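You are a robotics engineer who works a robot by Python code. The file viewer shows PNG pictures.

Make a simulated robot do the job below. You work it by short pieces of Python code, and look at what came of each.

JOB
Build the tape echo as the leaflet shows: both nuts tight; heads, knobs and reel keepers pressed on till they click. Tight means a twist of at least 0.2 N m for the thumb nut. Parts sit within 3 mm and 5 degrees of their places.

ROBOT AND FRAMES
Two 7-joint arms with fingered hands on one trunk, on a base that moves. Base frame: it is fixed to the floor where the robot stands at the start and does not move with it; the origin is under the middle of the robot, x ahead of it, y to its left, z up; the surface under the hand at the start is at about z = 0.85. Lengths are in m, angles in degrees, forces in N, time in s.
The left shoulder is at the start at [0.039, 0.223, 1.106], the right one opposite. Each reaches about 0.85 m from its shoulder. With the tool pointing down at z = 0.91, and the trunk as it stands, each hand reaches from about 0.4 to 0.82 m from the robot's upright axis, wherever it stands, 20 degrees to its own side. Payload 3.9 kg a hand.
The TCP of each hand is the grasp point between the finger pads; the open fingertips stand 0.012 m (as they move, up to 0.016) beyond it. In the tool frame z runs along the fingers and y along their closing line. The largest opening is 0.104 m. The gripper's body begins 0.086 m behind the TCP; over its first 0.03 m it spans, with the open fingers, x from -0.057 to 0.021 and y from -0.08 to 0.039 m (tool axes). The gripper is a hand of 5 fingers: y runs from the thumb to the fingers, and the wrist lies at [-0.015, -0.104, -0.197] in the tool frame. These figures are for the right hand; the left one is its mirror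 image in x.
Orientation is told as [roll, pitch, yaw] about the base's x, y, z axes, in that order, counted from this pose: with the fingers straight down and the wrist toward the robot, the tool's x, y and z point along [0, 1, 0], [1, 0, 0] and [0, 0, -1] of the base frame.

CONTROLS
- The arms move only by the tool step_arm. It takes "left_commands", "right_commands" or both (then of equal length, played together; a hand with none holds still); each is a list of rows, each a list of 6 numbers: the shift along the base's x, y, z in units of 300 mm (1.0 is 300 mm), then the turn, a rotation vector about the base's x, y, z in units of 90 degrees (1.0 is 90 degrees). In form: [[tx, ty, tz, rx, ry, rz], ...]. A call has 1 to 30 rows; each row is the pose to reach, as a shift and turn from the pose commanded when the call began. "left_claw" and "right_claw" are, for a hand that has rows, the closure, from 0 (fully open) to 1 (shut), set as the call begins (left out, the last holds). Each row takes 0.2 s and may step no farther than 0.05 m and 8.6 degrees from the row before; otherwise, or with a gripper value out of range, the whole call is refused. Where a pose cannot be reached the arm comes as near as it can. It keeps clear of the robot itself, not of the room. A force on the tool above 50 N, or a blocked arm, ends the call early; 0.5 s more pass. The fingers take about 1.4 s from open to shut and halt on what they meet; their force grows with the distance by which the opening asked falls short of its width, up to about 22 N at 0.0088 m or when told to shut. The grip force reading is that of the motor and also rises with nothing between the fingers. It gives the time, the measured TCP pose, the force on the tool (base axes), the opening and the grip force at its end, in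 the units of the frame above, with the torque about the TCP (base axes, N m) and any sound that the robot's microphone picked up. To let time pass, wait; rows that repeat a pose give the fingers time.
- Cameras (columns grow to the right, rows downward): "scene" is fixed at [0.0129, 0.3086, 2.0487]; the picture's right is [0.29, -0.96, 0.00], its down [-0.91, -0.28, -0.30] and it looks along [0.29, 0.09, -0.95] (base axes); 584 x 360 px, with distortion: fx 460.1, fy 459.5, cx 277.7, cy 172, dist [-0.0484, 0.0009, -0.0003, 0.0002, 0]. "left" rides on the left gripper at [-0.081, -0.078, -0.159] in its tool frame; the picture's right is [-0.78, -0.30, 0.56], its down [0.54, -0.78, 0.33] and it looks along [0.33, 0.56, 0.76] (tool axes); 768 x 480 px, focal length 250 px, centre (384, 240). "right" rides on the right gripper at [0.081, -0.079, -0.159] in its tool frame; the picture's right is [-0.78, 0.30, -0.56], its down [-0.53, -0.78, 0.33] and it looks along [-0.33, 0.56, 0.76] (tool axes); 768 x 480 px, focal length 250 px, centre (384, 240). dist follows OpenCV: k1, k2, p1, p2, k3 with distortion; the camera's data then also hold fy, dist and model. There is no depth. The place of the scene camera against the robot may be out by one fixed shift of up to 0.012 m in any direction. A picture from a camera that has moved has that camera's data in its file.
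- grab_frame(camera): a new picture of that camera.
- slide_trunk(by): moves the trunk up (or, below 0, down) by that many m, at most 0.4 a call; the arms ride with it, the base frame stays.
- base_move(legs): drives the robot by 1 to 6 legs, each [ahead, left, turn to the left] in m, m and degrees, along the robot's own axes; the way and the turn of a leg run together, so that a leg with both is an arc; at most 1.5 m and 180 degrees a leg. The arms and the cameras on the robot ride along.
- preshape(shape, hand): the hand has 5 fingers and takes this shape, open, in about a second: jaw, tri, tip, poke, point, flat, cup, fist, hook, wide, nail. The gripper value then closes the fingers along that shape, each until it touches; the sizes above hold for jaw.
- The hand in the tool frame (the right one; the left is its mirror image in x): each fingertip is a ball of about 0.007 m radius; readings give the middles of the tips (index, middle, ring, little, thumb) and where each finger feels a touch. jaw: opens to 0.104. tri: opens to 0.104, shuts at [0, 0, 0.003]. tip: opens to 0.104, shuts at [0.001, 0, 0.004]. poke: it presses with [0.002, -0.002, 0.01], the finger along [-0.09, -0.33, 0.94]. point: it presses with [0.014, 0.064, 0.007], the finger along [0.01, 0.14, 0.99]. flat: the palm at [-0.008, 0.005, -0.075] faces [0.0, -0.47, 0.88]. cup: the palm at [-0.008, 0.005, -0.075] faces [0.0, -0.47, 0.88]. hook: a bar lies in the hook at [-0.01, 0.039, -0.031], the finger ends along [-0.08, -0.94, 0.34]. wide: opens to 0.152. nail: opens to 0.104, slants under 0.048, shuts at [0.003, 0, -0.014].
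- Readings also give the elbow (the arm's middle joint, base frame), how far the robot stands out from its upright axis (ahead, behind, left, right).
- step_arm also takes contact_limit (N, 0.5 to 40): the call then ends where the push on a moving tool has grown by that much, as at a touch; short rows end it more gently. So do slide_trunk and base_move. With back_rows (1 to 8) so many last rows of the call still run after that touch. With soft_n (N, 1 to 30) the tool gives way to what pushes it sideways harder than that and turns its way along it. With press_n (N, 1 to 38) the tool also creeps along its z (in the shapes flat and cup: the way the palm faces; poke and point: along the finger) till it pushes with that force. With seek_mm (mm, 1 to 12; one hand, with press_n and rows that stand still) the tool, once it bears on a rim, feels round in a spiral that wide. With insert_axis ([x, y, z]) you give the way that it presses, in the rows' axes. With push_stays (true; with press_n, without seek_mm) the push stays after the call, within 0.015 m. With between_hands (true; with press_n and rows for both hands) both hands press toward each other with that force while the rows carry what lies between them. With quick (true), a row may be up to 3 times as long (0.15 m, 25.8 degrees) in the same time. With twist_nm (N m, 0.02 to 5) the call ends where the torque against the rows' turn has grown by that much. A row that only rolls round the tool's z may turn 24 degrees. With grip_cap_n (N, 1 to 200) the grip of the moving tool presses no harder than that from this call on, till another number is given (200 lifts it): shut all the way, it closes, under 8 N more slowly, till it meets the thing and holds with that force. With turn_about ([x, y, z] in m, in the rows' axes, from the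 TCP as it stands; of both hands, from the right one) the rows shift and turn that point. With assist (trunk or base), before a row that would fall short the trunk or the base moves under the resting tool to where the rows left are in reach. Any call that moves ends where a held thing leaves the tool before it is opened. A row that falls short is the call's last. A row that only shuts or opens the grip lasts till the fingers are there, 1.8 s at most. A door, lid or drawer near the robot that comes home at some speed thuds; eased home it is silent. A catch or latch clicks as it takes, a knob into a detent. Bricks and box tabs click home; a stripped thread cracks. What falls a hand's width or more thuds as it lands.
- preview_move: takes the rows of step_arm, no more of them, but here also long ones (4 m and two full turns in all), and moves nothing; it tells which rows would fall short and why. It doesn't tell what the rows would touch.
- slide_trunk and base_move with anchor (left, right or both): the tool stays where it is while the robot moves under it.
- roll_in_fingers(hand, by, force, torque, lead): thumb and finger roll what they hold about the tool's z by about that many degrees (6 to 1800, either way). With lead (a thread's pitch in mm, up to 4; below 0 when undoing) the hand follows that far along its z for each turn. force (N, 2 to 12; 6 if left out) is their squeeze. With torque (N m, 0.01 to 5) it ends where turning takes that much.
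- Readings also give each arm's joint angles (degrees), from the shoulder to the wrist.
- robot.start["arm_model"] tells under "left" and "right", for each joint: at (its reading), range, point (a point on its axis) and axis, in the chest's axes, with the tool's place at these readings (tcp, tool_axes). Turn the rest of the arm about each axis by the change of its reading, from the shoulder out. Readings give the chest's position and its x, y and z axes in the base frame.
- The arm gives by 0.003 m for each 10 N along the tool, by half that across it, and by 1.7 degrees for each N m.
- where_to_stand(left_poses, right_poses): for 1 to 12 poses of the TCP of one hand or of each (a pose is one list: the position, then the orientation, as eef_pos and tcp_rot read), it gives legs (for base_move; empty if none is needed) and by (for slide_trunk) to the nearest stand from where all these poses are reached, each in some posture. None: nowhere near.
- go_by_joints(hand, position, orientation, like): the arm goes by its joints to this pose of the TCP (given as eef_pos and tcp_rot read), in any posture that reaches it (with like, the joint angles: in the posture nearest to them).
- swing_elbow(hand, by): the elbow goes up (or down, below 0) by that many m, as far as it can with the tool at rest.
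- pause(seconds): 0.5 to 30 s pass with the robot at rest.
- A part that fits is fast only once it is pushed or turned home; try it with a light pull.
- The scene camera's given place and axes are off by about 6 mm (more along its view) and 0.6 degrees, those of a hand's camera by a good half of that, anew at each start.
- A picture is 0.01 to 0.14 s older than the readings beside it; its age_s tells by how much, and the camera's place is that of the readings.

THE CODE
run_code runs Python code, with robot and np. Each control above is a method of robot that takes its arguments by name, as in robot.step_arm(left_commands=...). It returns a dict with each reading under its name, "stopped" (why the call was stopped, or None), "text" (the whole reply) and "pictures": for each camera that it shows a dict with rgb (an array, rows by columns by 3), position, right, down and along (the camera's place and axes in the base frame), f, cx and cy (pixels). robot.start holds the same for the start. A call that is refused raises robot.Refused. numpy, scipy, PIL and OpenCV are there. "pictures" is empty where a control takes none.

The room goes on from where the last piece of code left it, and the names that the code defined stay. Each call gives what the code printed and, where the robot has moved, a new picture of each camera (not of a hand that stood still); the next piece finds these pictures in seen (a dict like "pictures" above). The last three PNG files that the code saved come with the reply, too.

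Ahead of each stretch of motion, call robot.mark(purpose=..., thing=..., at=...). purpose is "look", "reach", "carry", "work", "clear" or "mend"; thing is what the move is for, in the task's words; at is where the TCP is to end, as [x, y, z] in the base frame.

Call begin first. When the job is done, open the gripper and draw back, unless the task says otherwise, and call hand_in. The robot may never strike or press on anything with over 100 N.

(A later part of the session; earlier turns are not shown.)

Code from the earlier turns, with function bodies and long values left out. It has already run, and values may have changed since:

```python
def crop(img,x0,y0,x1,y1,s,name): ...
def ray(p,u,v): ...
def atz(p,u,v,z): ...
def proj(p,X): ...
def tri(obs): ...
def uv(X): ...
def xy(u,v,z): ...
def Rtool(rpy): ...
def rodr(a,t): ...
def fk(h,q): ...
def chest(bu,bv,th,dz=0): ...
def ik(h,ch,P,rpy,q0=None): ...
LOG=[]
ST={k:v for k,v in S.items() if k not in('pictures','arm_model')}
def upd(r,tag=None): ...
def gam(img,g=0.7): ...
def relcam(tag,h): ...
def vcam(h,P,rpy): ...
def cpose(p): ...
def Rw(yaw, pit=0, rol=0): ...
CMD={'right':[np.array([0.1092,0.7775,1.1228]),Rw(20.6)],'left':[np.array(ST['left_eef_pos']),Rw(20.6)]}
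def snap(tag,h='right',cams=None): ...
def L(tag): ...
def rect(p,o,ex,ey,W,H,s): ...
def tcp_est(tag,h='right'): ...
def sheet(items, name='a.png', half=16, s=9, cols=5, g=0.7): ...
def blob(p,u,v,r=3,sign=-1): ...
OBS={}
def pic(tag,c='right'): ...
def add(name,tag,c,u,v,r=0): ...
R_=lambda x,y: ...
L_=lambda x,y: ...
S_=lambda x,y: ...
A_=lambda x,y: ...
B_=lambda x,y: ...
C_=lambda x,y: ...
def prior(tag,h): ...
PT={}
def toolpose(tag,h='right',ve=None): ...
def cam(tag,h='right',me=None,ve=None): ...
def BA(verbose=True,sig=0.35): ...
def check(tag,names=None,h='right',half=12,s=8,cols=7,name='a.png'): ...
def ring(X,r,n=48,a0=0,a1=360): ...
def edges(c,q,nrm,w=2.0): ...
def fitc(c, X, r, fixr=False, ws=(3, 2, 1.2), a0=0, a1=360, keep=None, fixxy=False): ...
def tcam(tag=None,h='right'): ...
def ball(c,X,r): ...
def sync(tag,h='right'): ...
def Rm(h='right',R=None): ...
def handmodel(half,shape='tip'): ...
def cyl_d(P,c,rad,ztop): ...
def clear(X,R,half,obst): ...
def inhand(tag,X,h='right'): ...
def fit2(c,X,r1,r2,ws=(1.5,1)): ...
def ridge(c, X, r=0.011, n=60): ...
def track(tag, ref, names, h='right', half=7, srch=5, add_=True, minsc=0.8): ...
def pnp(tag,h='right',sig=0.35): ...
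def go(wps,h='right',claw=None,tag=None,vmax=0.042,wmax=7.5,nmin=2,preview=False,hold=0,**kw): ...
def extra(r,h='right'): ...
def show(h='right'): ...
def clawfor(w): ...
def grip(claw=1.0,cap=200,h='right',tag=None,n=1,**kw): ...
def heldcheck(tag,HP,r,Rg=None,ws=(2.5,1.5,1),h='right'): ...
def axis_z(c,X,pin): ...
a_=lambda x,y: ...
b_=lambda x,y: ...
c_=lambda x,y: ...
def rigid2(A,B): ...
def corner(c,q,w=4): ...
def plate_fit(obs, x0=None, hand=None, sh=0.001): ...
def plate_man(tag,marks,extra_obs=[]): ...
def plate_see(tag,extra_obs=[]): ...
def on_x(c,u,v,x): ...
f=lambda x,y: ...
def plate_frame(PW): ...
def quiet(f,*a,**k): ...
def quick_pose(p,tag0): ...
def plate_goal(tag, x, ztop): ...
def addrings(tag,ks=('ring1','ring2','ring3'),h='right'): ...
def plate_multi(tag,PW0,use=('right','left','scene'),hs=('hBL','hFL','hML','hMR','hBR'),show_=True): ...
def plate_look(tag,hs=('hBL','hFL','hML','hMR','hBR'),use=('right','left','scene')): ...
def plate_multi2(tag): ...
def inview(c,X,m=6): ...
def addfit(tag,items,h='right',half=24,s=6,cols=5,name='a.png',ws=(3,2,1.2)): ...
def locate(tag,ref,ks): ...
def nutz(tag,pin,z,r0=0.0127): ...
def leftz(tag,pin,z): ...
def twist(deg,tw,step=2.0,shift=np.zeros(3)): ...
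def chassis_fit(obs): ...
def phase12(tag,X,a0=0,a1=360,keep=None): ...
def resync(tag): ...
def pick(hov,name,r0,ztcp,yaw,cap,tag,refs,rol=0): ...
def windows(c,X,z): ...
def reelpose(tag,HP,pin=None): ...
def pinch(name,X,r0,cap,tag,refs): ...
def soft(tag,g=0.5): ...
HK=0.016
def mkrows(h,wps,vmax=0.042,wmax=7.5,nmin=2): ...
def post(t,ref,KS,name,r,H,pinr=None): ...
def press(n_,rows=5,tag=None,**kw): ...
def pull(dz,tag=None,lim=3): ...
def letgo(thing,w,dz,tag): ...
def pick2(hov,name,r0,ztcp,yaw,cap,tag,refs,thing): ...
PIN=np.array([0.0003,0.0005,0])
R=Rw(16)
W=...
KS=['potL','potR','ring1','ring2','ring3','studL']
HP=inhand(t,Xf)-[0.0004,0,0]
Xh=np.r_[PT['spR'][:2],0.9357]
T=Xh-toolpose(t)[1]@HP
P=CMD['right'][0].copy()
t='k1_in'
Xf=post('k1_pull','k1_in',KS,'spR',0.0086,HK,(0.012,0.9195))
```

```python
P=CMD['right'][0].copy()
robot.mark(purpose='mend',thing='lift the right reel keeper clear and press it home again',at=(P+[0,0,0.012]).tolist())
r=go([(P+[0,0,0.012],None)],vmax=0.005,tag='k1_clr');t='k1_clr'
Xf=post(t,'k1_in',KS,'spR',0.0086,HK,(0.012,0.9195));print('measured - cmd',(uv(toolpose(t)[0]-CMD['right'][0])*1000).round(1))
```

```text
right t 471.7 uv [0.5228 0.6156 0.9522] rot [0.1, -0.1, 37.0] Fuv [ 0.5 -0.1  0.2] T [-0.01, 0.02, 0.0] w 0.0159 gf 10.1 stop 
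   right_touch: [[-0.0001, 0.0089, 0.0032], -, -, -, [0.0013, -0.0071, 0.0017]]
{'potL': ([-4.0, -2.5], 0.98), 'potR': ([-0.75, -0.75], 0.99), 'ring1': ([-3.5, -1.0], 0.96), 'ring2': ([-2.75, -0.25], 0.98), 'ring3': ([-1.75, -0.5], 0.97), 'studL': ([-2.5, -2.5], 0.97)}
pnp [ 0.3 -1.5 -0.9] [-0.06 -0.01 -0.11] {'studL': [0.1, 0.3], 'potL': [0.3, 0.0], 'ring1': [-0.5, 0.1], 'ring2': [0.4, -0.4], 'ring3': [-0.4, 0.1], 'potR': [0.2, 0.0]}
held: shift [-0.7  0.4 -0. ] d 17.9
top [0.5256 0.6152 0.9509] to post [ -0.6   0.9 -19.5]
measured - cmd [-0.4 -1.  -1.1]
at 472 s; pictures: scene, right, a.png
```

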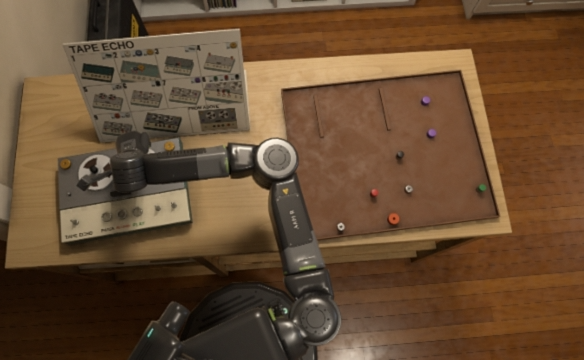

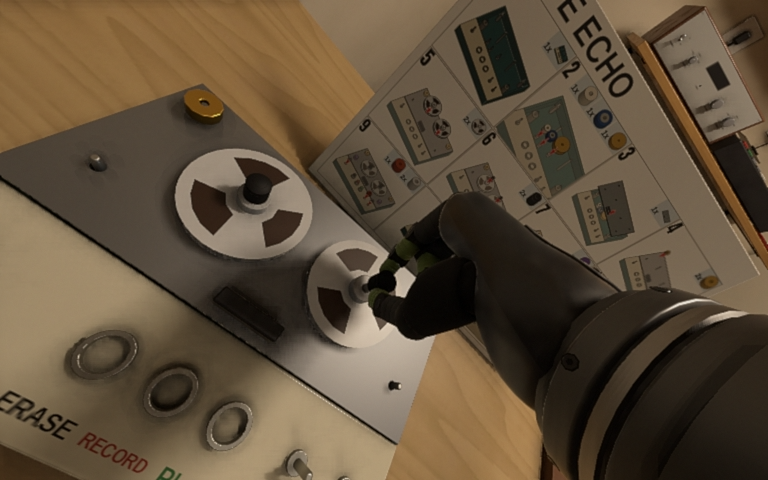

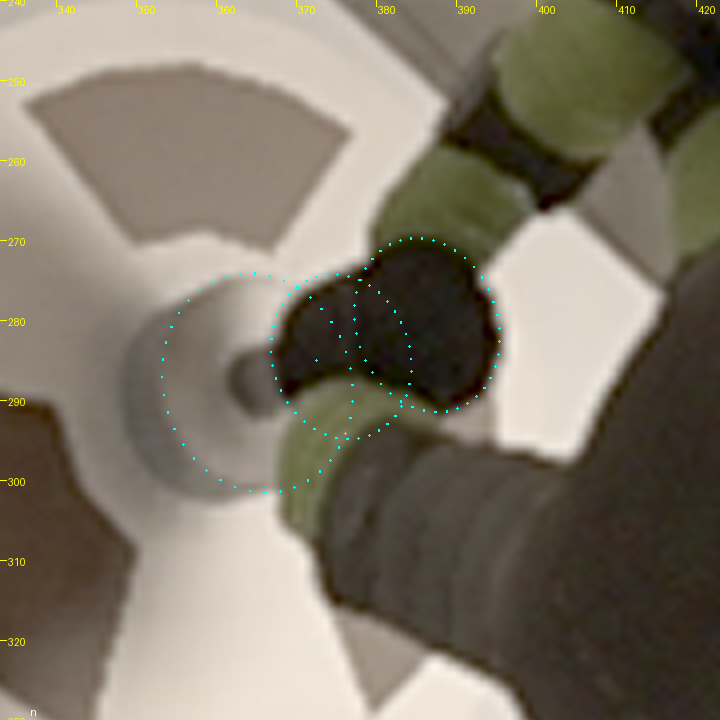

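```python
HP=HP+[0,0,-0.0008];Xf,_=heldcheck(t,HP,0.0086);HP=inhand(t,Xf);soft(t,0.3);Xh=np.r_[PT['spR'][:2],0.9360];T=Xh-toolpose(t)[1]@HP-(xy(0.0004,0,0)-xy(0,0,0));P=CMD['right'][0].copy();print(uv(T-P)*1000)
r=go([(np.r_[T[:2],P[2]-0.002],None),(T,None)],vmax=0.003,contact_limit=3,tag='k1_in2');t='k1_in2'
Xf=post(t,'k1_pin',KS,'spR',0.0086,HK,(0.012,0.9195))
if Xf[2]<0.9385:
    robot.mark(purpose='work',thing='press the right reel keeper home',at=(CMD['right'][0]-[0,0,0.002]).tolist())
    r=press(11,5,'k1_pr2');Xf=post('k1_pr2','k1_in',KS,'spR',0.0086,HK,(0.012,0.9195))
```

```text
held: shift [-0.3 -0.  -0. ] d 17.8
soft sync [-0.4 -1.  -1.1]
[ -0.7389  -0.1017 -16.512 ]
!! off by [-0.4  0.6 10.7]
right t 473.2 uv [0.5231 0.6158 0.9454] rot [0.1, -0.1, 37.0] Fuv [-0.3  0.6  0.9] T [0.01, 0.01, -0.02] w 0.0146 gf 10.1 stop stopped in row 5 (right hand): the force on the tool changed by as much as was asked; the 
   right_touch: [[0.0002, 0.0075, 0.0038], -, -, -, [0.0011, -0.0096, 0.0023]]
{'potL': ([-2.5, -2.25], 0.99), 'potR': ([-0.5, -1.25], 0.99), 'ring1': ([-2.5, -1.25], 0.96), 'ring2': ([-2.0, -1.25], 0.98), 'ring3': ([-1.25, -1.5], 0.99), 'studL': ([-1.5, -2.25], 0.97)}
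pnp [-0.1 -1.4 -0.5] [-0.03 -0.01 -0.06] {'studL': [-0.1, 0.2], 'potL': [0.1, -0.1], 'ring1': [0.1, -0.1], 'ring2': [0.4, -0.3], 'ring3': [-0.6, 0.4], 'potR': [0.1, 0.2]}
held: shift [-0.3 -1.5 -0. ] d 18.1
top [0.5229 0.6149 0.9461] to post [  2.1   1.2 -14.7]
at 473 s; pictures: scene, right, a.png
```

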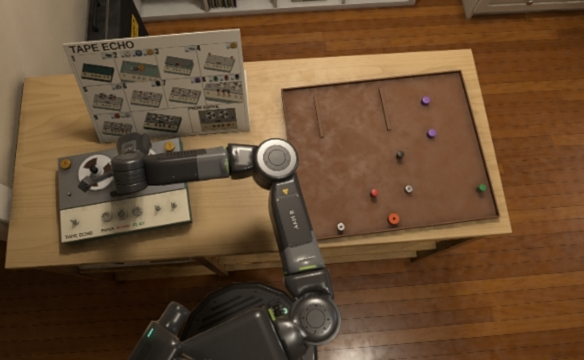

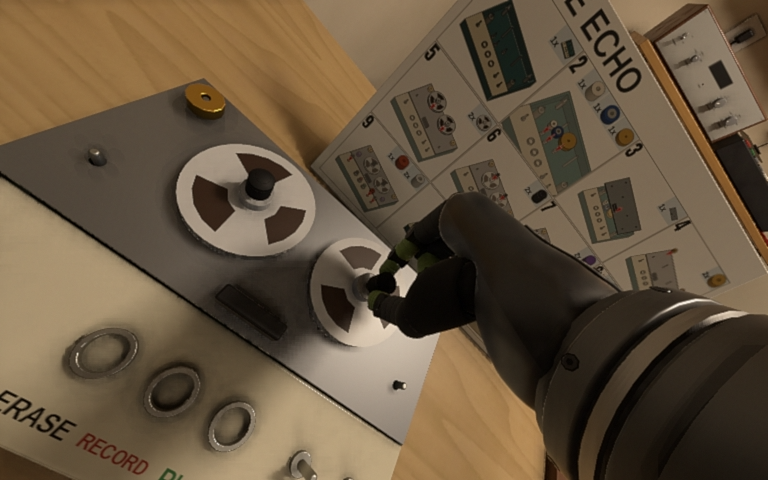

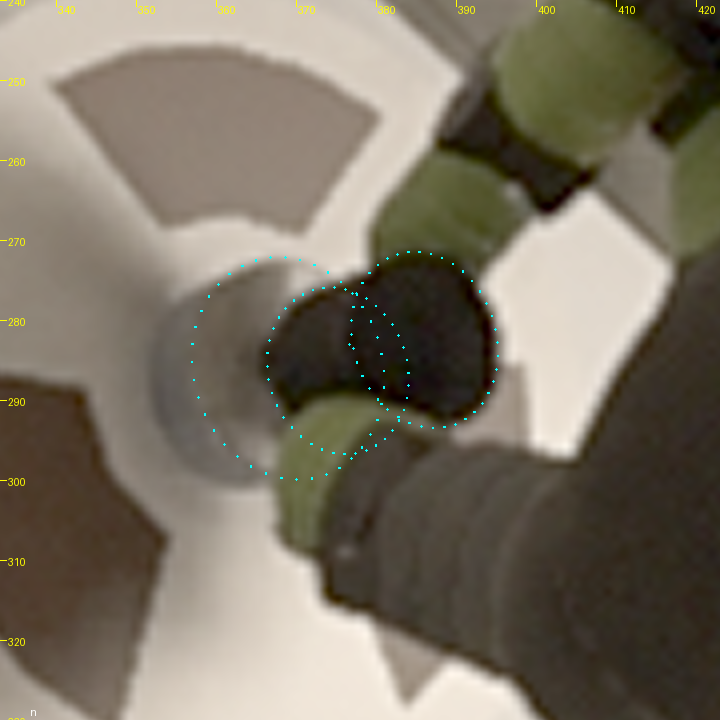

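```python
HP=inhand(t,Xf);sync(t);P=CMD['right'][0].copy();d=(PT['spR']-Xf)*0.9;d[2]=0
r=go([(P+d+[0,0,0.0004],None),(P+d,None),(P+d-[0,0,0.0095],None)],vmax=0.0025,contact_limit=3,tag='k1_in3');t='k1_in3'
Xf=post(t,'k1_pin',KS,'spR',0.0086,HK,(0.012,0.9195))
if Xf[2]<0.9385:
    robot.mark(purpose='work',thing='press the right reel keeper home',at=(CMD['right'][0]-[0,0,0.002]).tolist())
    r=press(11,5,'k1_pr2');Xf=post('k1_pr2','k1_in',KS,'spR',0.0086,HK,(0.012,0.9195))
```

```text
sync [ 0.  -1.1 -0.6] rot err [ 0.08  0.08 -0.1 ]
right t 474.9 uv [0.5239 0.6169 0.9365] rot [0.1, 0.0, 36.9] Fuv [ 0.8  0.2 -0.2] T [-0.02, 0.01, -0.03] w 0.0145 gf 9.9 stop 
   right_touch: [[0.0003, 0.0085, 0.0037], -, -, -, [0.0012, -0.0089, 0.0025]]
{'potL': ([-3.0, -0.5], 0.97), 'potR': ([-1.75, 0.0], 0.99), 'ring1': ([-3.25, 0.5], 0.95), 'ring2': ([-3.0, 0.25], 0.98), 'ring3': ([-2.5, 0.0], 0.98), 'studL': ([-2.0, -0.5], 0.98)}
pnp [ 0.8 -1.   0.5] [-0.04 -0.02 -0.03] {'studL': [-0.2, 0.1], 'potL': [0.0, -0.0], 'ring1': [-0.0, -0.2], 'ring2': [0.5, -0.2], 'ring3': [-0.4, 0.3], 'potR': [0.4, 0.1]}
held: shift [0.2 0.3 0. ] d 18.1
top [0.5252 0.6164 0.9371] to post [-0.2 -0.4 -5.6]
right t 476.1 uv [0.5251 0.6156 0.9317] rot [0.3, -0.4, 36.9] Fuv [-1.  -0.8  9. ] T [0.02, -0.02, -0.02] w 0.0167 gf 10.3 stop 
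   right_mean force: [0.47, -0.53, 6.52]
   right_touch: [[0.0003, 0.0084, 0.0024], -, -, -, [0.001, -0.0083, 0.0013]]
   heard: snap
{'potL': ([-0.25, 0.0], 0.98), 'potR': ([-0.25, -0.75], 0.99), 'ring1': ([0.75, -0.25], 0.97), 'ring2': ([0.75, -0.5], 0.98), 'ring3': ([0.25, -0.5], 0.99), 'studL': ([-0.5, -0.25], 0.98)}
pnp [-0.3 -0.2  0.2] [-0.05  0.01 -0.11] {'studL': [0.1, 0.3], 'potL': [0.3, -0.0], 'ring1': [-0.7, -0.1], 'ring2': [0.1, -0.1], 'ring3': [-0.0, -0.1], 'potR': [0.3, 0.1]}
held: shift [-1.3  2.2  0. ] d 18.3
top [0.5274 0.6155 0.9326] to post [-2.4  0.6 -1.1]
at 476 s; pictures: scene, right, a.png
```

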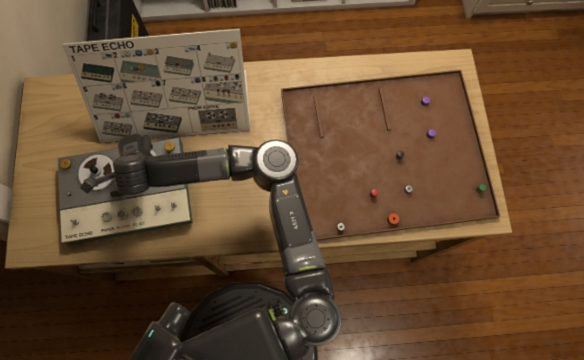

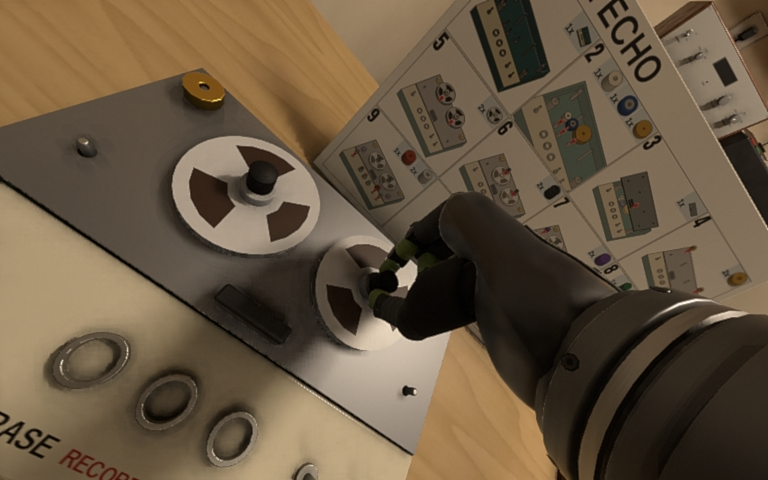

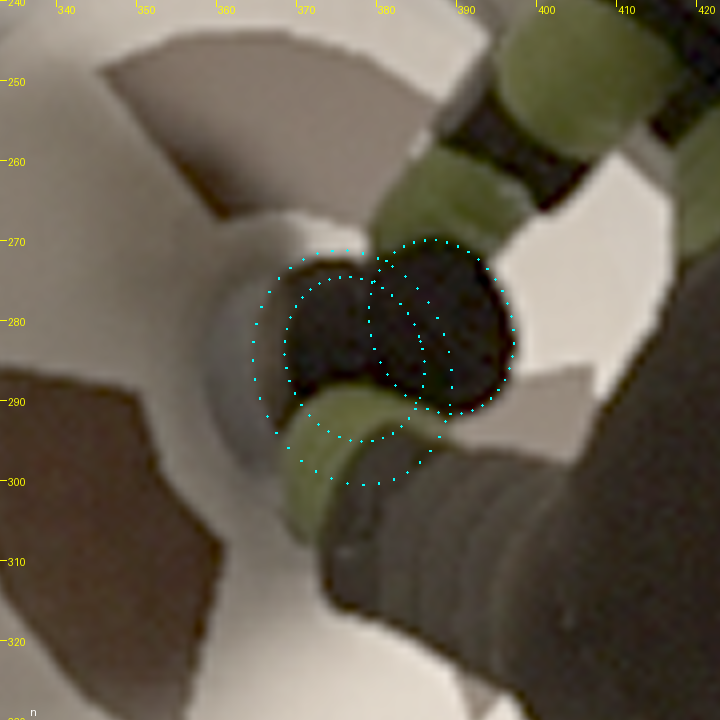

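```python
def mf(r): return np.array(r['right_mean force'] if 'right_mean force' in r else r['right_mean_force'])
def lightpull(thing,un=0.006,target=1.8,tag=None):
    robot.mark(purpose='work',thing='light pull on '+thing,at=(CMD['right'][0]+[0,0,0.003]).tolist())
    rows=[[0,0,un*f/0.3,0,0,0] for f in(0.33,0.67,1,1,1,1)]
    r=robot.step_arm(right_commands=rows);upd(r);show('right');extra(r);f0=0.5*(mf(r)[2]+r['right_ft_force'][2])
    lim=float(np.clip(f0+target,1.2,8));n=int(np.clip((lim/1.2+2.5)/0.6,5,16))
    r=robot.step_arm(right_commands=[[0,0,0.0006*(i+1)/0.3,0,0,0] for i in range(n)],contact_limit=lim);upd(r);print('limit',round(lim,1),'rows',n);show('right');extra(r);CMD['right'][0]=np.array(r['right_eef_pos'])
    if tag: snap(tag)
    return r
print([k for k in r if 'mean' in k])
r=lightpull('the right reel keeper',tag='k1_pull2');print(r['stopped'])
Xf=post('k1_pull2','k1_in',KS,'spR',0.0086,HK,(0.012,0.9195))
```

```text
['left_mean force', 'right_mean force']
right t 477.4 uv [0.5255 0.6174 0.9322] rot [0.1, 0.0, 36.9] Fuv [ 1.6 -0.8  3.3] T [0.03, -0.01, 0.03] w 0.0168 gf 10.1 stop 
   right_mean force: [0.96, -0.26, 2.53]
   right_touch: [[-0.0005, 0.009, 0.0029], -, -, -, [0.0011, -0.0078, 0.0015]]
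limit 4.7 rows 10
right t 480.0 uv [0.5252 0.6165 0.9336] rot [0.2, -0.1, 37.0] Fuv [ 0.7 -0.4 -2.4] T [0.01, 0.01, 0.0] w 0.0143 gf 10.2 stop stopped in row 10 (right hand): the force on the tool changed by as much as was asked; the
   right_touch: [[-0.0001, 0.0092, 0.0025], -, -, -, [0.0005, -0.0073, 0.0015]]
stopped in row 10 (right hand): the force on the tool changed by as much as was asked; the commanded pose now lies on the row's line, as far along as the tool got
{'potL': ([-1.5, -1.25], 0.99), 'potR': ([-0.75, -1.0], 1.0), 'ring1': ([-0.75, -1.25], 0.98), 'ring2': ([-1.0, -1.0], 0.99), 'ring3': ([-0.75, -1.25], 0.99), 'studL': ([-1.0, -1.5], 0.97)}
pnp [-0.2 -0.9  0. ] [-0.07  0.01 -0.07] {'studL': [-0.0, 0.5], 'potL': [0.3, -0.1], 'ring1': [-0.8, 0.0], 'ring2': [0.5, -0.3], 'ring3': [-0.2, 0.1], 'potR': [0.3, 0.1]}
held: shift [0. 1. 0.] d 17.7
top [0.5259 0.6162 0.9349] to post [-0.9 -0.2 -3.4]
at 480 s; pictures: scene, a.png
```

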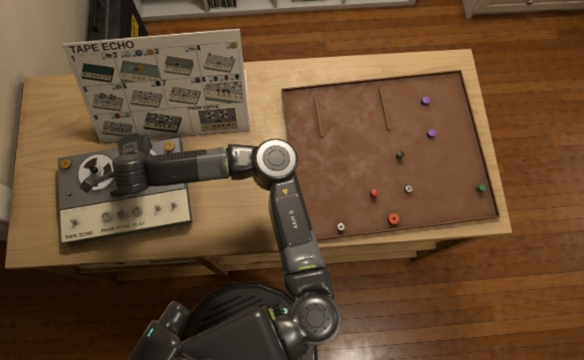

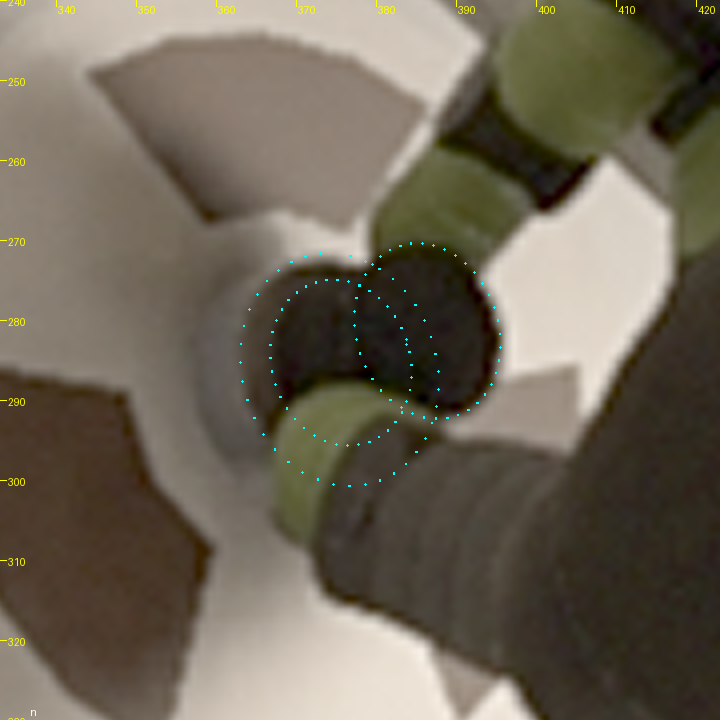

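```python
letgo('right reel keeper',0.041,0.03,'k1_up');t='k1_up';locate(t,'k1_pin',KS);resync(t)
c=cam(t);it=[]
for s_ in('spL','spR'):
    X0=np.r_[PT[s_][:2],0.9355];X,rr,_=fitc(c,X0,0.0086,ws=(2,1.5,1));print(s_,uv(X-X0)*1000,rr*2000)
    it.append(('n',c,*proj(c,X0),[proj(c,ring(X0,0.0086,40)),proj(c,ring(X0-[0,0,HK],0.0086,40)),proj(c,ring(X0-[0,0,HK],0.012,40))]))
sheet(it,'b.png',half=35,s=9,g=0.5)
R=Rw(-40);H=np.r_[PT['knob2'][:2],0.895]-Rm(R=R)@PIN
W=[(xy(0.52,0.56,0.99),Rw(12)),(xy(0.53,0.22,0.99),Rw(-12)),(xy(0.568,-0.135,0.945),Rw(-38)),(H+[0,0,0.015],R),(H,R)]
go(W,preview=True,vmax=0.044)
robot.mark(purpose='reach',thing='first knob',at=H.tolist())
r=go(W,vmax=0.044,tag='n2_hov');t='n2_hov'
addfit(t,[('knob1',0.0105),('knob2',0.0105),('black',0.0086)],ws=(3,2,1),half=30,s=5,cols=5);pnp(t)
print('measured - cmd',(uv(toolpose(t)[0]-CMD['right'][0])*1000).round(1))
```

```text
right t 482.7 uv [0.5252 0.6167 0.9659] rot [0.2, -0.1, 37.0] Fuv [-0.5  0.2 -0.2] T [0.01, 0.0, 0.04] w 0.0401 gf 0.1 stop 
{'potL': ([-1.5, -1.75], 0.99), 'potR': ([0.0, -0.75], 0.99), 'ring1': ([-1.25, -1.0], 0.96), 'ring2': ([-0.75, -0.5], 0.98), 'ring3': ([-0.25, -0.75], 0.97), 'studL': ([-1.0, -1.75], 0.99)}
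pnp [-0.2 -0.8 -0.8] [-0.04 -0.02 -0.06] {'studL': [0.1, 0.2], 'potL': [0.1, -0.0], 'ring1': [-0.0, 0.2], 'ring2': [0.2, -0.5], 'ring3': [-0.6, 0.1], 'potR': [0.2, 0.1]}
sync [-0.2 -0.8  0.5] rot err [ 0.13  0.09 -0.09]
spL [0.5104 0.5196 0.    ] 17.498884407036385
spR [0.1159 0.1852 0.    ] 17.618716843788306
24 every row is in reach
right t 488.5 uv [ 0.5725 -0.1735  0.8949] rot [0.0, 0.1, -18.5] Fuv [0.3 0.3 0.7] T [0.02, -0.02, 0.0] w 0.0401 gf 0.1 stop 
knob1 [0.  0.3 0. ] 20.0  | knob2 [0.6 0.4 0. ] 22.3  | black out

pnp [-1.2 -0.5 -0.5] [ 0.02  0.   -0.01] {'nut2': [-0.3, 0.1], 'knob1': [0.3, -0.3], 'knob2': [0.9, 0.1], 'keep1': [-0.4, -0.0], 'keep2': [-0.4, 0.2]}
measured - cmd [ 31.9 -83.    0.4]
at 488 s; pictures: scene, right, left, b.png, a.png
```

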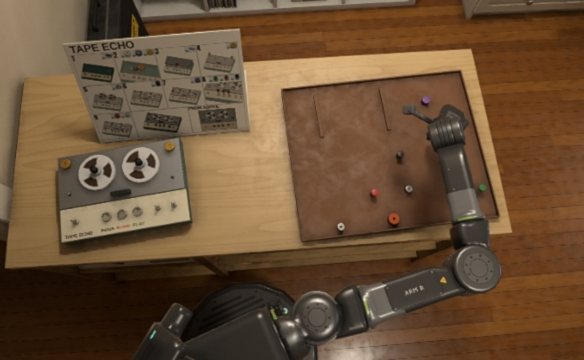

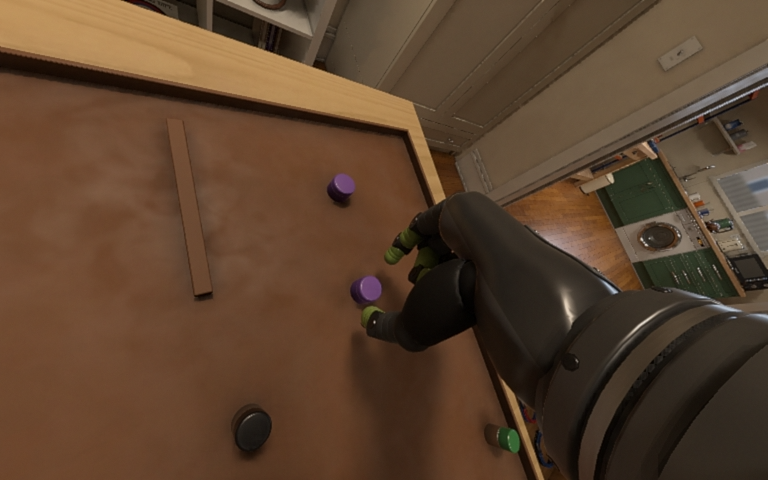

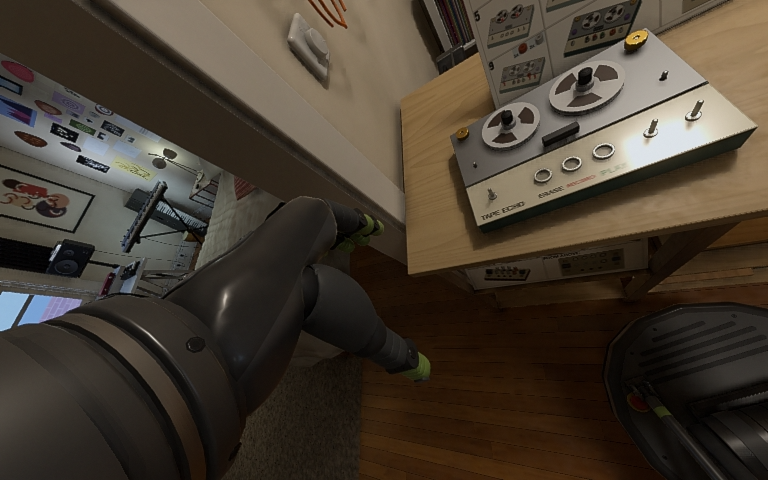

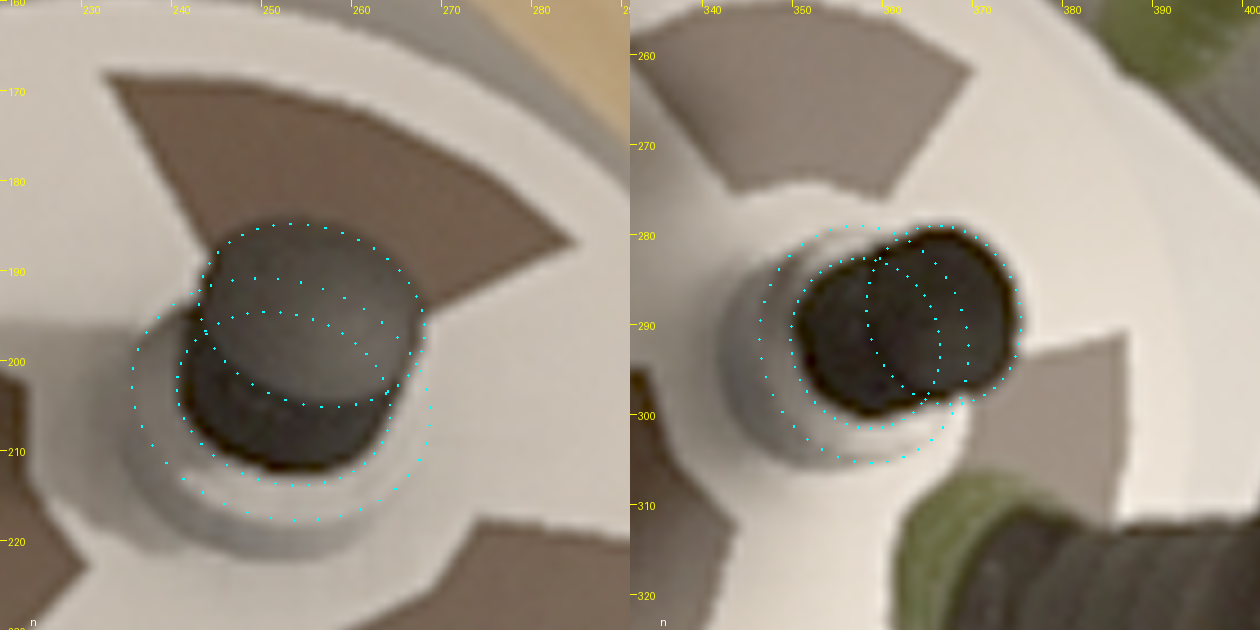

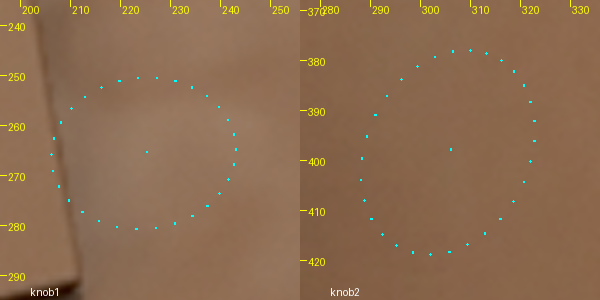

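```python
print(sorted(set(l[0] for l in LOG)))
snap('kb2_hov');t='kb2_hov'
addfit(t,[('knob1',0.0105),('knob2',0.0105),('black',0.0086)],ws=(3,2,1),half=30,s=5,cols=5);pnp(t)
print('measured - cmd',(uv(toolpose(t)[0]-CMD['right'][0])*1000).round(1))
```

```text
['b_down', 'b_grip', 'b_hov', 'b_lift', 'b_pin', 'b_up', 'k1_clr', 'k1_grip', 'k1_grip_dn', 'k1_hov', 'k1_in', 'k1_in2', 'k1_in3', 'k1_pin', 'k1_pr', 'k1_pr2', 'k1_pull', 'k1_pull2', 'k1_up', 'k2_dn2', 'k2_grip', 'k2_grip_dn', 'k2_hov', 'k2_in', 'k2_pin', 'k2_pr', 'k2_pull', 'k2_pull2', 'k2_pull3', 'k2_up', 'leaf', 'n1_back', 'n1_down', 'n1_grip', 'n1_hov', 'n1_pin', 'n1_r1', 'n1_r1L', 'n1_r2', 'n1_r3', 'n1_t1', 'n1_up', 'n1_upL', 'n2_down', 'n2_down2', 'n2_grip', 'n2_hov', 'n2_pin', 'n2_r1', 'n2_r2', 'n2_t1', 'n2_up', 'p_grip', 'p_grip2', 'p_hov', 'p_hov2', 'p_lev', 'p_lev2', 'p_lift', 'p_lift2', 'p_liftB', 'p_liftC', 'p_low', 'p_o2', 'p_o3', 'p_o4', 'p_o5', 'p_o6', 'p_over', 'p_overL', 'p_set', 'p_up', 'p_upL', 'r1_dn', 'r1_grip', 'r1_hov', 'r1_in', 'r1_in2', 'r1_lift', 'r1_pin', 'r1_up', 'r2_dn', 'r2_grip', 'r2_hov', 'r2_in', 'r2_lift', 'r2_pin', 'r2_up', 'standA', 'standB', 'start', 'w_down', 'w_down2', 'w_grip', 'w_grip2', 'w_hov', 'w_pin', 'w_pinL', 'w_up', 'y_down', 'y_grip', 'y_hov', 'y_lift', 'y_pin', 'y_up']
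knob1 [0.5 0.3 0. ] 21.0  | knob2 [0.4 0.3 0. ] 21.0  | black [-0.3  0.5  0. ] 17.2  | 
pnp [-0.1 -0.6 -0.6] [-0.01 -0.   -0.03] {'black': [-0.1, -0.2], 'knob1': [0.1, 0.1], 'knob2': [0.1, 0.3]}
measured - cmd [ 0.5  0.2 -0.9]
at 488 s; pictures: a.png
```

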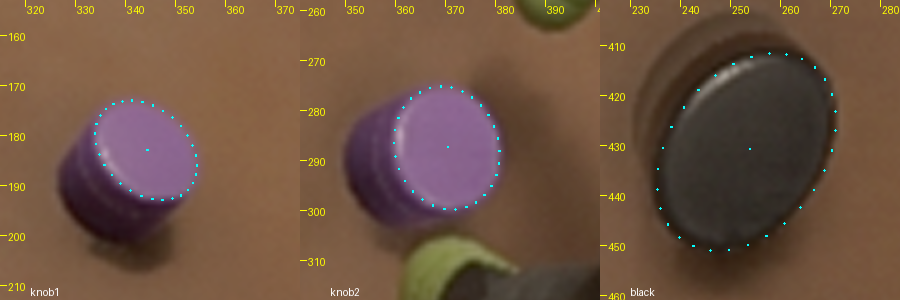

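```python
HP=pick2(t,'knob2',0.0105,0.8690,-40,10,'kb2_grip',[('knob1',0.0105),('black',0.0086)],'first knob')
```

```text
soft sync [ 0.5  0.2 -0.9]
right t 490.0 uv [ 0.5723 -0.1731  0.8697] rot [0.0, 0.1, -18.5] Fuv [-0.2 -0.5 -0.2] T [0.04, -0.03, 0.02] w 0.0401 gf 0.1 stop 
knob1 [0.6 0.3 0. ] 21.1  | black [-0.4  0.4  0. ] 17.0  | 
pnp [ 0.1 -0.6 -0.7] [-0.01 -0.   -0.04] {'black': [-0.1, -0.1], 'knob1': [0.2, 0.2]}
before pinch, in hand [-0.2  0.4 -2.3] d 21.1
right t 492.3 uv [ 0.5722 -0.173   0.87  ] rot [0.0, 0.1, -18.5] Fuv [-0.5 -0.  -0.2] T [0.06, 0.02, 0.03] w 0.0196 gf 4.4 stop 
   right_mean force: [0.03, 0.13, 0.04]
   right_touch: [[-0.0001, 0.0123, 0.0047], -, -, -, [-0.0008, -0.0114, 0.0028]]
  tips [0.0003, 0.0168, 0.0039] [0.0001, -0.0172, 0.0027]
knob1 [0.5 0.3 0. ] 21.2  | black [-0.4  0.4  0. ] 17.0  | 
pnp [ 0.1 -0.6 -0.6] [-0.01 -0.   -0.04] {'black': [-0.1, -0.1], 'knob1': [0.2, 0.2]}
part [ 0.5723 -0.1745  0.8709] d 20.8 in hand [-0.8  0.1 -1.9]
at 492 s; pictures: scene, right, a.png, b.png
```

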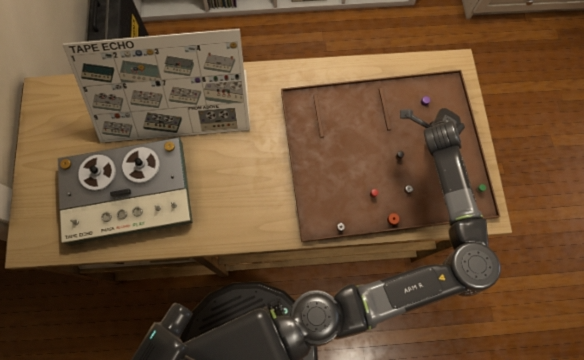

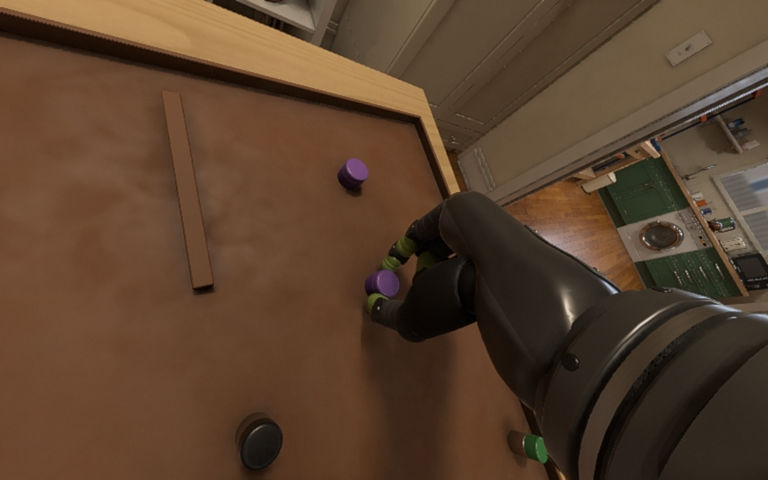

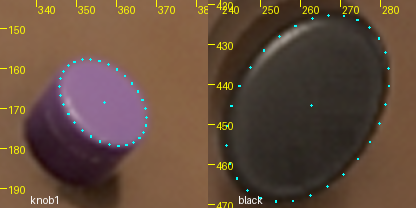

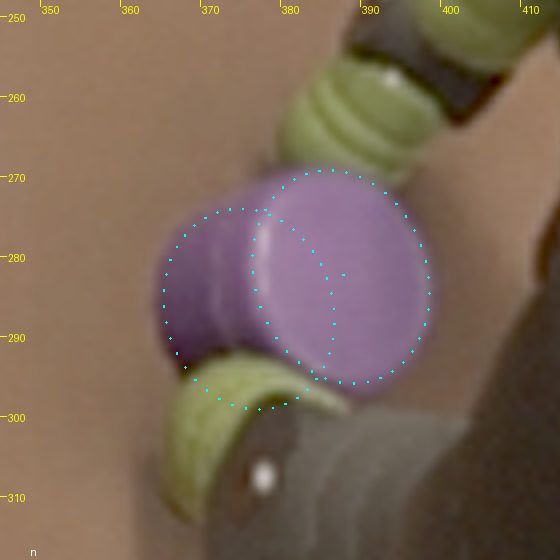

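```python
soft('kb2_grip');P=CMD['right'][0].copy();HN=0.017
R=Rw(40);T=PT['potL']+[0,0,HN+0.007]-Rm(R=R)@HP
robot.mark(purpose='carry',thing='first knob to the left shaft',at=T.tolist())
W=[(P+[0,0,0.008],None),(P+[0,0,0.035],None),(xy(0.55,-0.09,0.955),Rw(-35)),(xy(0.48,0.30,0.99),Rw(2)),(xy(0.46,0.70,0.985),Rw(34)),(T+[0,0,0.022],R),(T,R)]
rows,_,_=mkrows('right',W,0.046);print(len(rows),(np.linalg.norm(np.diff(np.r_[[[0]*3],np.array(rows)[:,:3]],axis=0),axis=1)*300).max())
print([np.round(uv(P+np.array(x[:3])*0.3),3).tolist() for x in rows[-10:]])
go(W,preview=True,vmax=0.046)
```

```text
soft sync [ 0.6  0.3 -0. ]
29 44.400250942244575
[[0.463, 0.582, 0.988], [0.462, 0.626, 0.987], [0.461, 0.67, 0.986], [0.46, 0.715, 0.984], [0.459, 0.759, 0.977], [0.459, 0.79, 0.967], [0.458, 0.803, 0.952], [0.458, 0.803, 0.939], [0.458, 0.803, 0.934], [0.458, 0.803, 0.932]]
29 every row is in reach
at 492 s; pictures: scene
```

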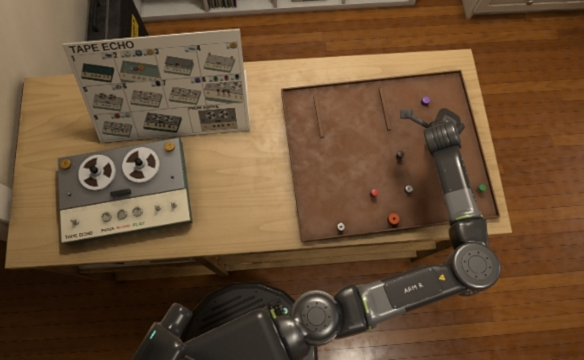

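```python
r=go(W,vmax=0.046,claw=1.0,tag='kb2_pin');t='kb2_pin'
PT['kL']=np.r_[PT['spL'][:2],0.9355];PT['kR']=np.r_[PT['spR'][:2],0.9355];OBS.setdefault('kL',{});OBS.setdefault('kR',{})
KS=['studL','gL','ring1','ring2','ring3']
print(check(t,['studL','gL','ring1','ring2','ring3','kL','kR','potL','pP','potR'],name='b.png'))
Xf=post(t,'k2_pin',['studL','gL','ring1'],'potL',0.0105,HN);print('measured - cmd',(uv(toolpose(t)[0]-CMD['right'][0])*1000).round(1));print(ST['right_fingertips'])
```

```text
right t 499.4 uv [0.4589 0.8032 0.9325] rot [0.1, 0.1, 61.1] Fuv [ 0.7 -0.8 -0.4] T [0.04, 0.04, 0.03] w 0.0193 gf 4.8 stop 
   right_touch: [[-0.0004, 0.0123, 0.0028], -, -, -, [0.0004, -0.0109, 0.0025]]
{'studL': array([427.1, 248.6]), 'gL': array([301.4, 356.1]), 'ring1': array([346.9, 462. ]), 'kL': array([465.8, 335.5]), 'kR': array([531.5, 456.1]), 'potL': array([371.7, 288. ])}
{'studL': ([-2.5, -3.75], 0.4), 'gL': ([-2.25, -2.25], 0.57)}
Traceback (most recent call last):
  File "code81", line 8, in locate
    track(tag,ref,ks,half=5);pnp(tag)
                             ~~~^^^^^
  File "code29", line 22, in pnp
    s=least_squares(f,np.zeros(6),x_scale=1e-3,loss='soft_l1',f_scale=2.5);VERR[key]=s.x
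  File "code29", line 21, in <lambda>
    f=lambda x:np.r_[((np.atleast_2d(proj(cam(tag,h,ve=x),X))-Q)/sig).ravel(),x/sv]
                                     ~~~~^^^^^^^^^^^^^^^^^^^
  File "code2", line 15, in proj
    X=np.atleast_2d(np.array(X,float))-np.array(p['position'])
      ~~~~~~~~~~~~~~~~~~~~~~~~~~~~~~~~^~~~~~~~~~~~~~~~~~~~~~~~
ValueError: operands could not be broadcast together with shapes (1,0) (3,)
at 499 s; pictures: scene, right, b.png
```

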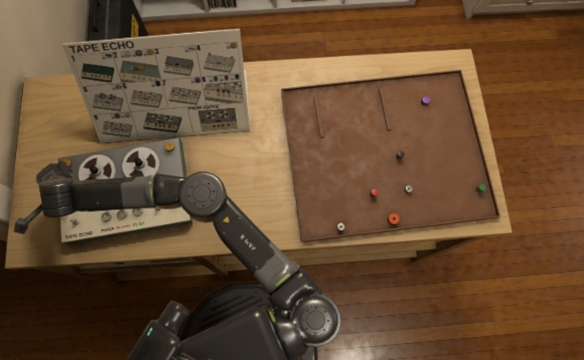

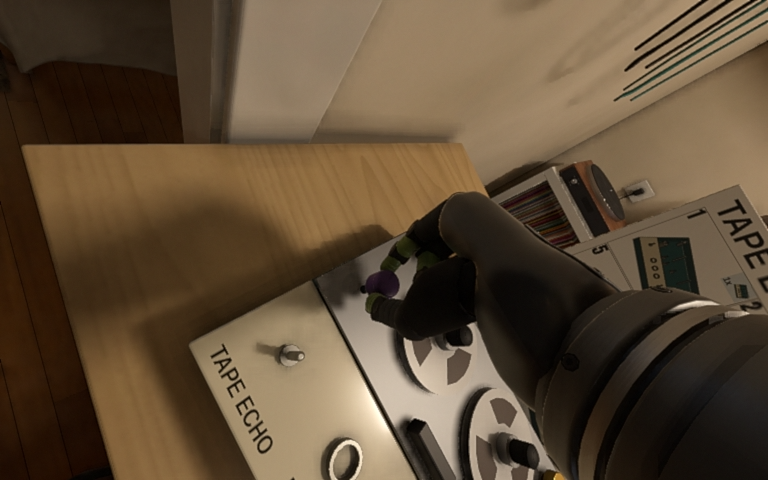

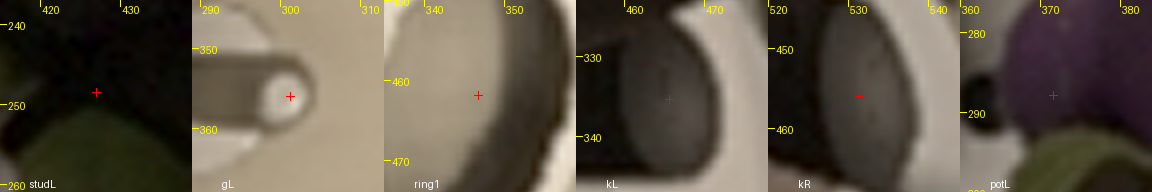

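```python
add('gL',t,'right',300.6,356.4);add('kL',t,'right',465.8,335.3);add('kR',t,'right',531.2,456.0);addrings(t,('ring1',));pnp(t)
Xf,e=heldcheck(t,HP,0.0105);print('top',uv(Xf),'to post',(uv(PT['potL']-Xf)*1000).round(1));print('measured - cmd',(uv(toolpose(t)[0]-CMD['right'][0])*1000).round(1))
c=cam(t);sheet([('n',c,378,285,[proj(c,ring(Xf,0.0105,40)),proj(c,ring(Xf-[0,0,HN],0.011,40)),proj(c,PT['potL']),proj(c,ring(np.r_[PT['potL'][:2],0.899],0.0042,20))])],'a.png',half=35,s=10,g=0.5)
print(check(t,['gL','ring1','kL','kR','cFL','cPL'],name='b.png'))
```

```text
pnp [ 0.5 -0.2 -0.1] [-0.01 -0.01 -0.03] {'gL': [0.0, -0.1], 'ring1': [0.2, -0.1], 'kL': [-0.3, 0.2], 'kR': [0.1, 0.2]}
held: shift [ 0.3 -0.3  0. ] d 22.1
top [0.4597 0.8025 0.9334] to post [ -0.6   0.4 -23.5]
measured - cmd [ 1.  -0.4 -0.5]
{'gL': array([300.6, 356.3]), 'ring1': array([346.3, 462.3]), 'kL': array([465.5, 335.5]), 'kR': array([531.3, 456.2]), 'cFL': array([188.1, 343.7]), 'cPL': array([312.3, 279. ])}
at 499 s; pictures: a.png, b.png
```

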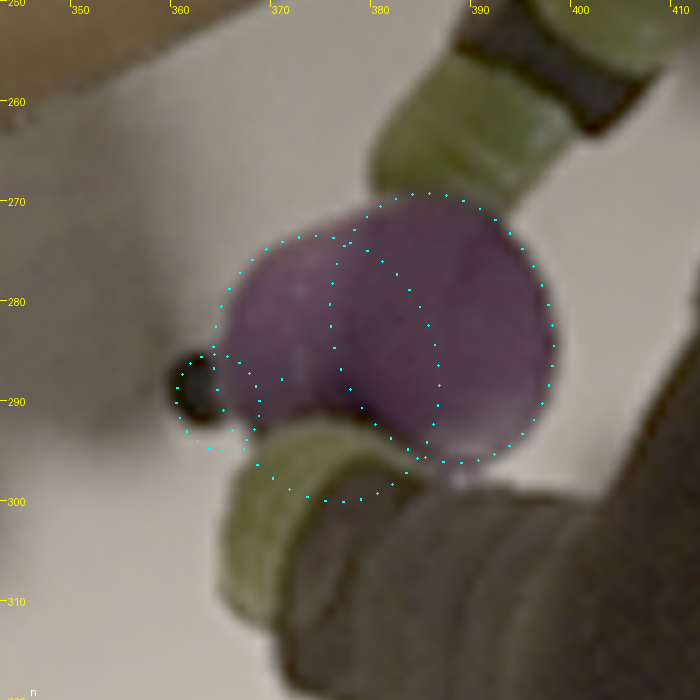

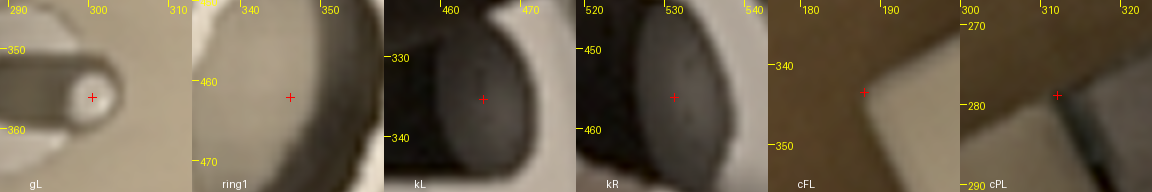

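```python
HP=inhand(t,Xf);soft(t);Xh=np.r_[PT['potL'][:2],0.9175];T=Xh-toolpose(t)[1]@HP;P=CMD['right'][0].copy()
robot.mark(purpose='carry',thing='first knob onto the left shaft',at=T.tolist())
r=go([(np.r_[T[:2],P[2]-0.003],None),(T,None)],vmax=0.003,contact_limit=2.5,tag='kb2_in');t='kb2_in'
KS=['gL','kL','kR']
Xf=post(t,'kb2_pin',KS,'potL',0.011,HN)
if Xf[2]<0.921:
    robot.mark(purpose='work',thing='press the left knob home',at=(CMD['right'][0]-[0,0,0.002]).tolist())
    r=press(10,5,'kb2_pr');Xf=post('kb2_pr','kb2_in',KS,'potL',0.011,HN)
```

```text
soft sync [ 1.  -0.4 -0.5]
right t 501.5 uv [0.4579 0.8045 0.9159] rot [0.1, 0.1, 61.1] Fuv [-0.4  0.5  1.4] T [-0.04, 0.01, 0.01] w 0.0192 gf 4.5 stop 
   right_touch: [[0.0004, 0.0116, 0.0035], -, -, -, [-0.0004, -0.0104, 0.0037]]
{'gL': ([-0.75, -1.25], 0.97), 'kL': ([-3.75, -0.25], 0.74), 'kR': ([0.25, 1.5], 0.84)}
pnp [ 0.4 -0.4 -0.5] [0.01 0.01 0.15] {'gL': [-0.0, 0.4], 'kR': [0.1, -0.5]}
held: shift [0.  0.1 0. ] d 22.2
top [0.4587 0.8039 0.9164] to post [ 0.4 -0.9 -6.5]
right t 502.9 uv [0.458  0.8044 0.9114] rot [0.0, -0.2, 61.2] Fuv [-0.6  1.8  9.9] T [0.04, -0.01, -0.01] w 0.0182 gf 10.5 stop 
   right_mean force: [-0.82, 1.28, 6.33]
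   right_touch: [[0.0024, 0.0132, 0.0071], -, -, -, [0.0008, -0.0121, 0.0046]]
   heard: snap
{'gL': ([-1.25, 0.25], 0.98), 'kL': ([-4.5, 0.5], 0.95), 'kR': ([-5.0, -0.75], 0.87)}
pnp [-0.2  0.3  3.6] [-0.02 -0.04  0.11] {'gL': [-0.6, 0.2], 'kL': [0.9, 0.1], 'kR': [0.2, -0.7]}
held: shift [-1.4  2.1  0. ] d 22.8
top [0.4601 0.8047 0.9161] to post [-0.9 -1.8 -6.2]
at 503 s; pictures: scene, right, a.png
```

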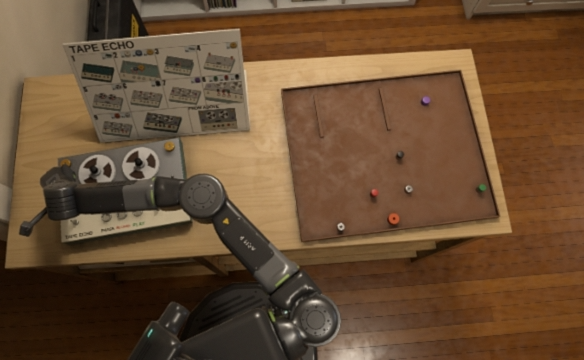

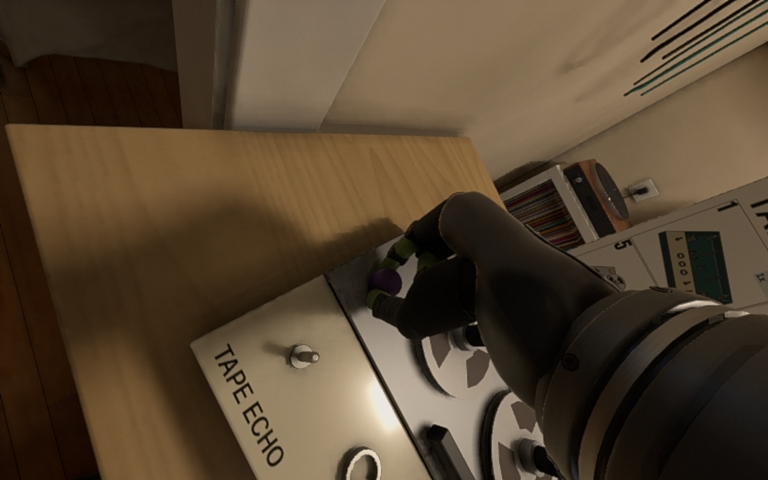

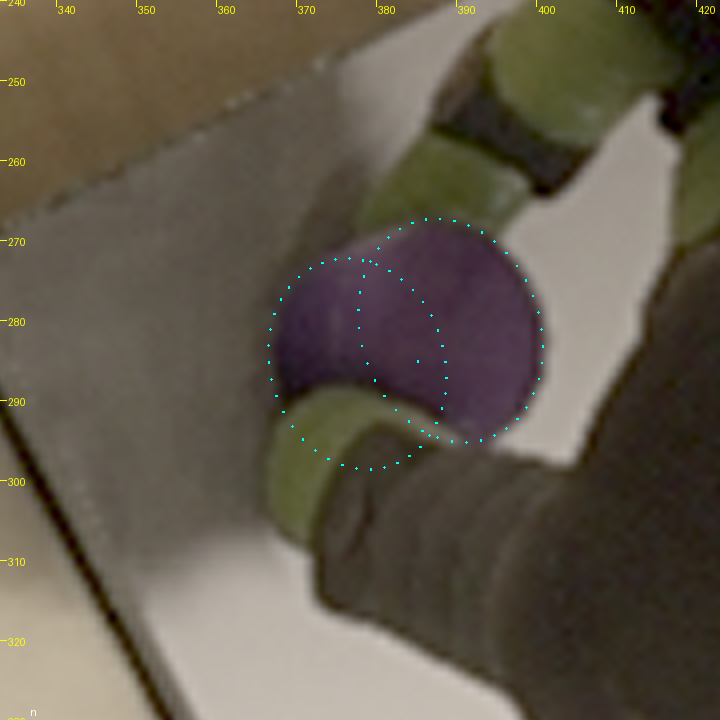

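```python
r=lightpull('the left knob',tag='kb2_pull');print(r['stopped'])
```

```text
right t 504.3 uv [0.4576 0.8044 0.9119] rot [-0.2, 0.0, 61.2] Fuv [-2.3  2.  -0.5] T [0.02, -0.04, 0.02] w 0.0174 gf 10.6 stop 
   right_mean force: [-1.98, 1.62, -0.8]
   right_touch: [[0.0008, 0.0125, 0.0042], -, -, -, [0.0002, -0.0105, 0.0016]]
limit 1.2 rows 5
right t 505.3 uv [0.4574 0.8049 0.9121] rot [-0.2, -0.1, 61.2] Fuv [-1.6  1.2  0.1] T [0.06, -0.01, 0.02] w 0.0165 gf 10.4 stop stopped in row 2 (right hand): the force on the tool changed by as much as was asked; the 
   right_touch: [[0.0018, 0.0118, 0.0052], -, -, -, [0.0008, -0.0101, 0.0011]]
stopped in row 2 (right hand): the force on the tool changed by as much as was asked; the commanded pose now lies on the row's line, as far along as the tool got
at 505 s; pictures: scene
```

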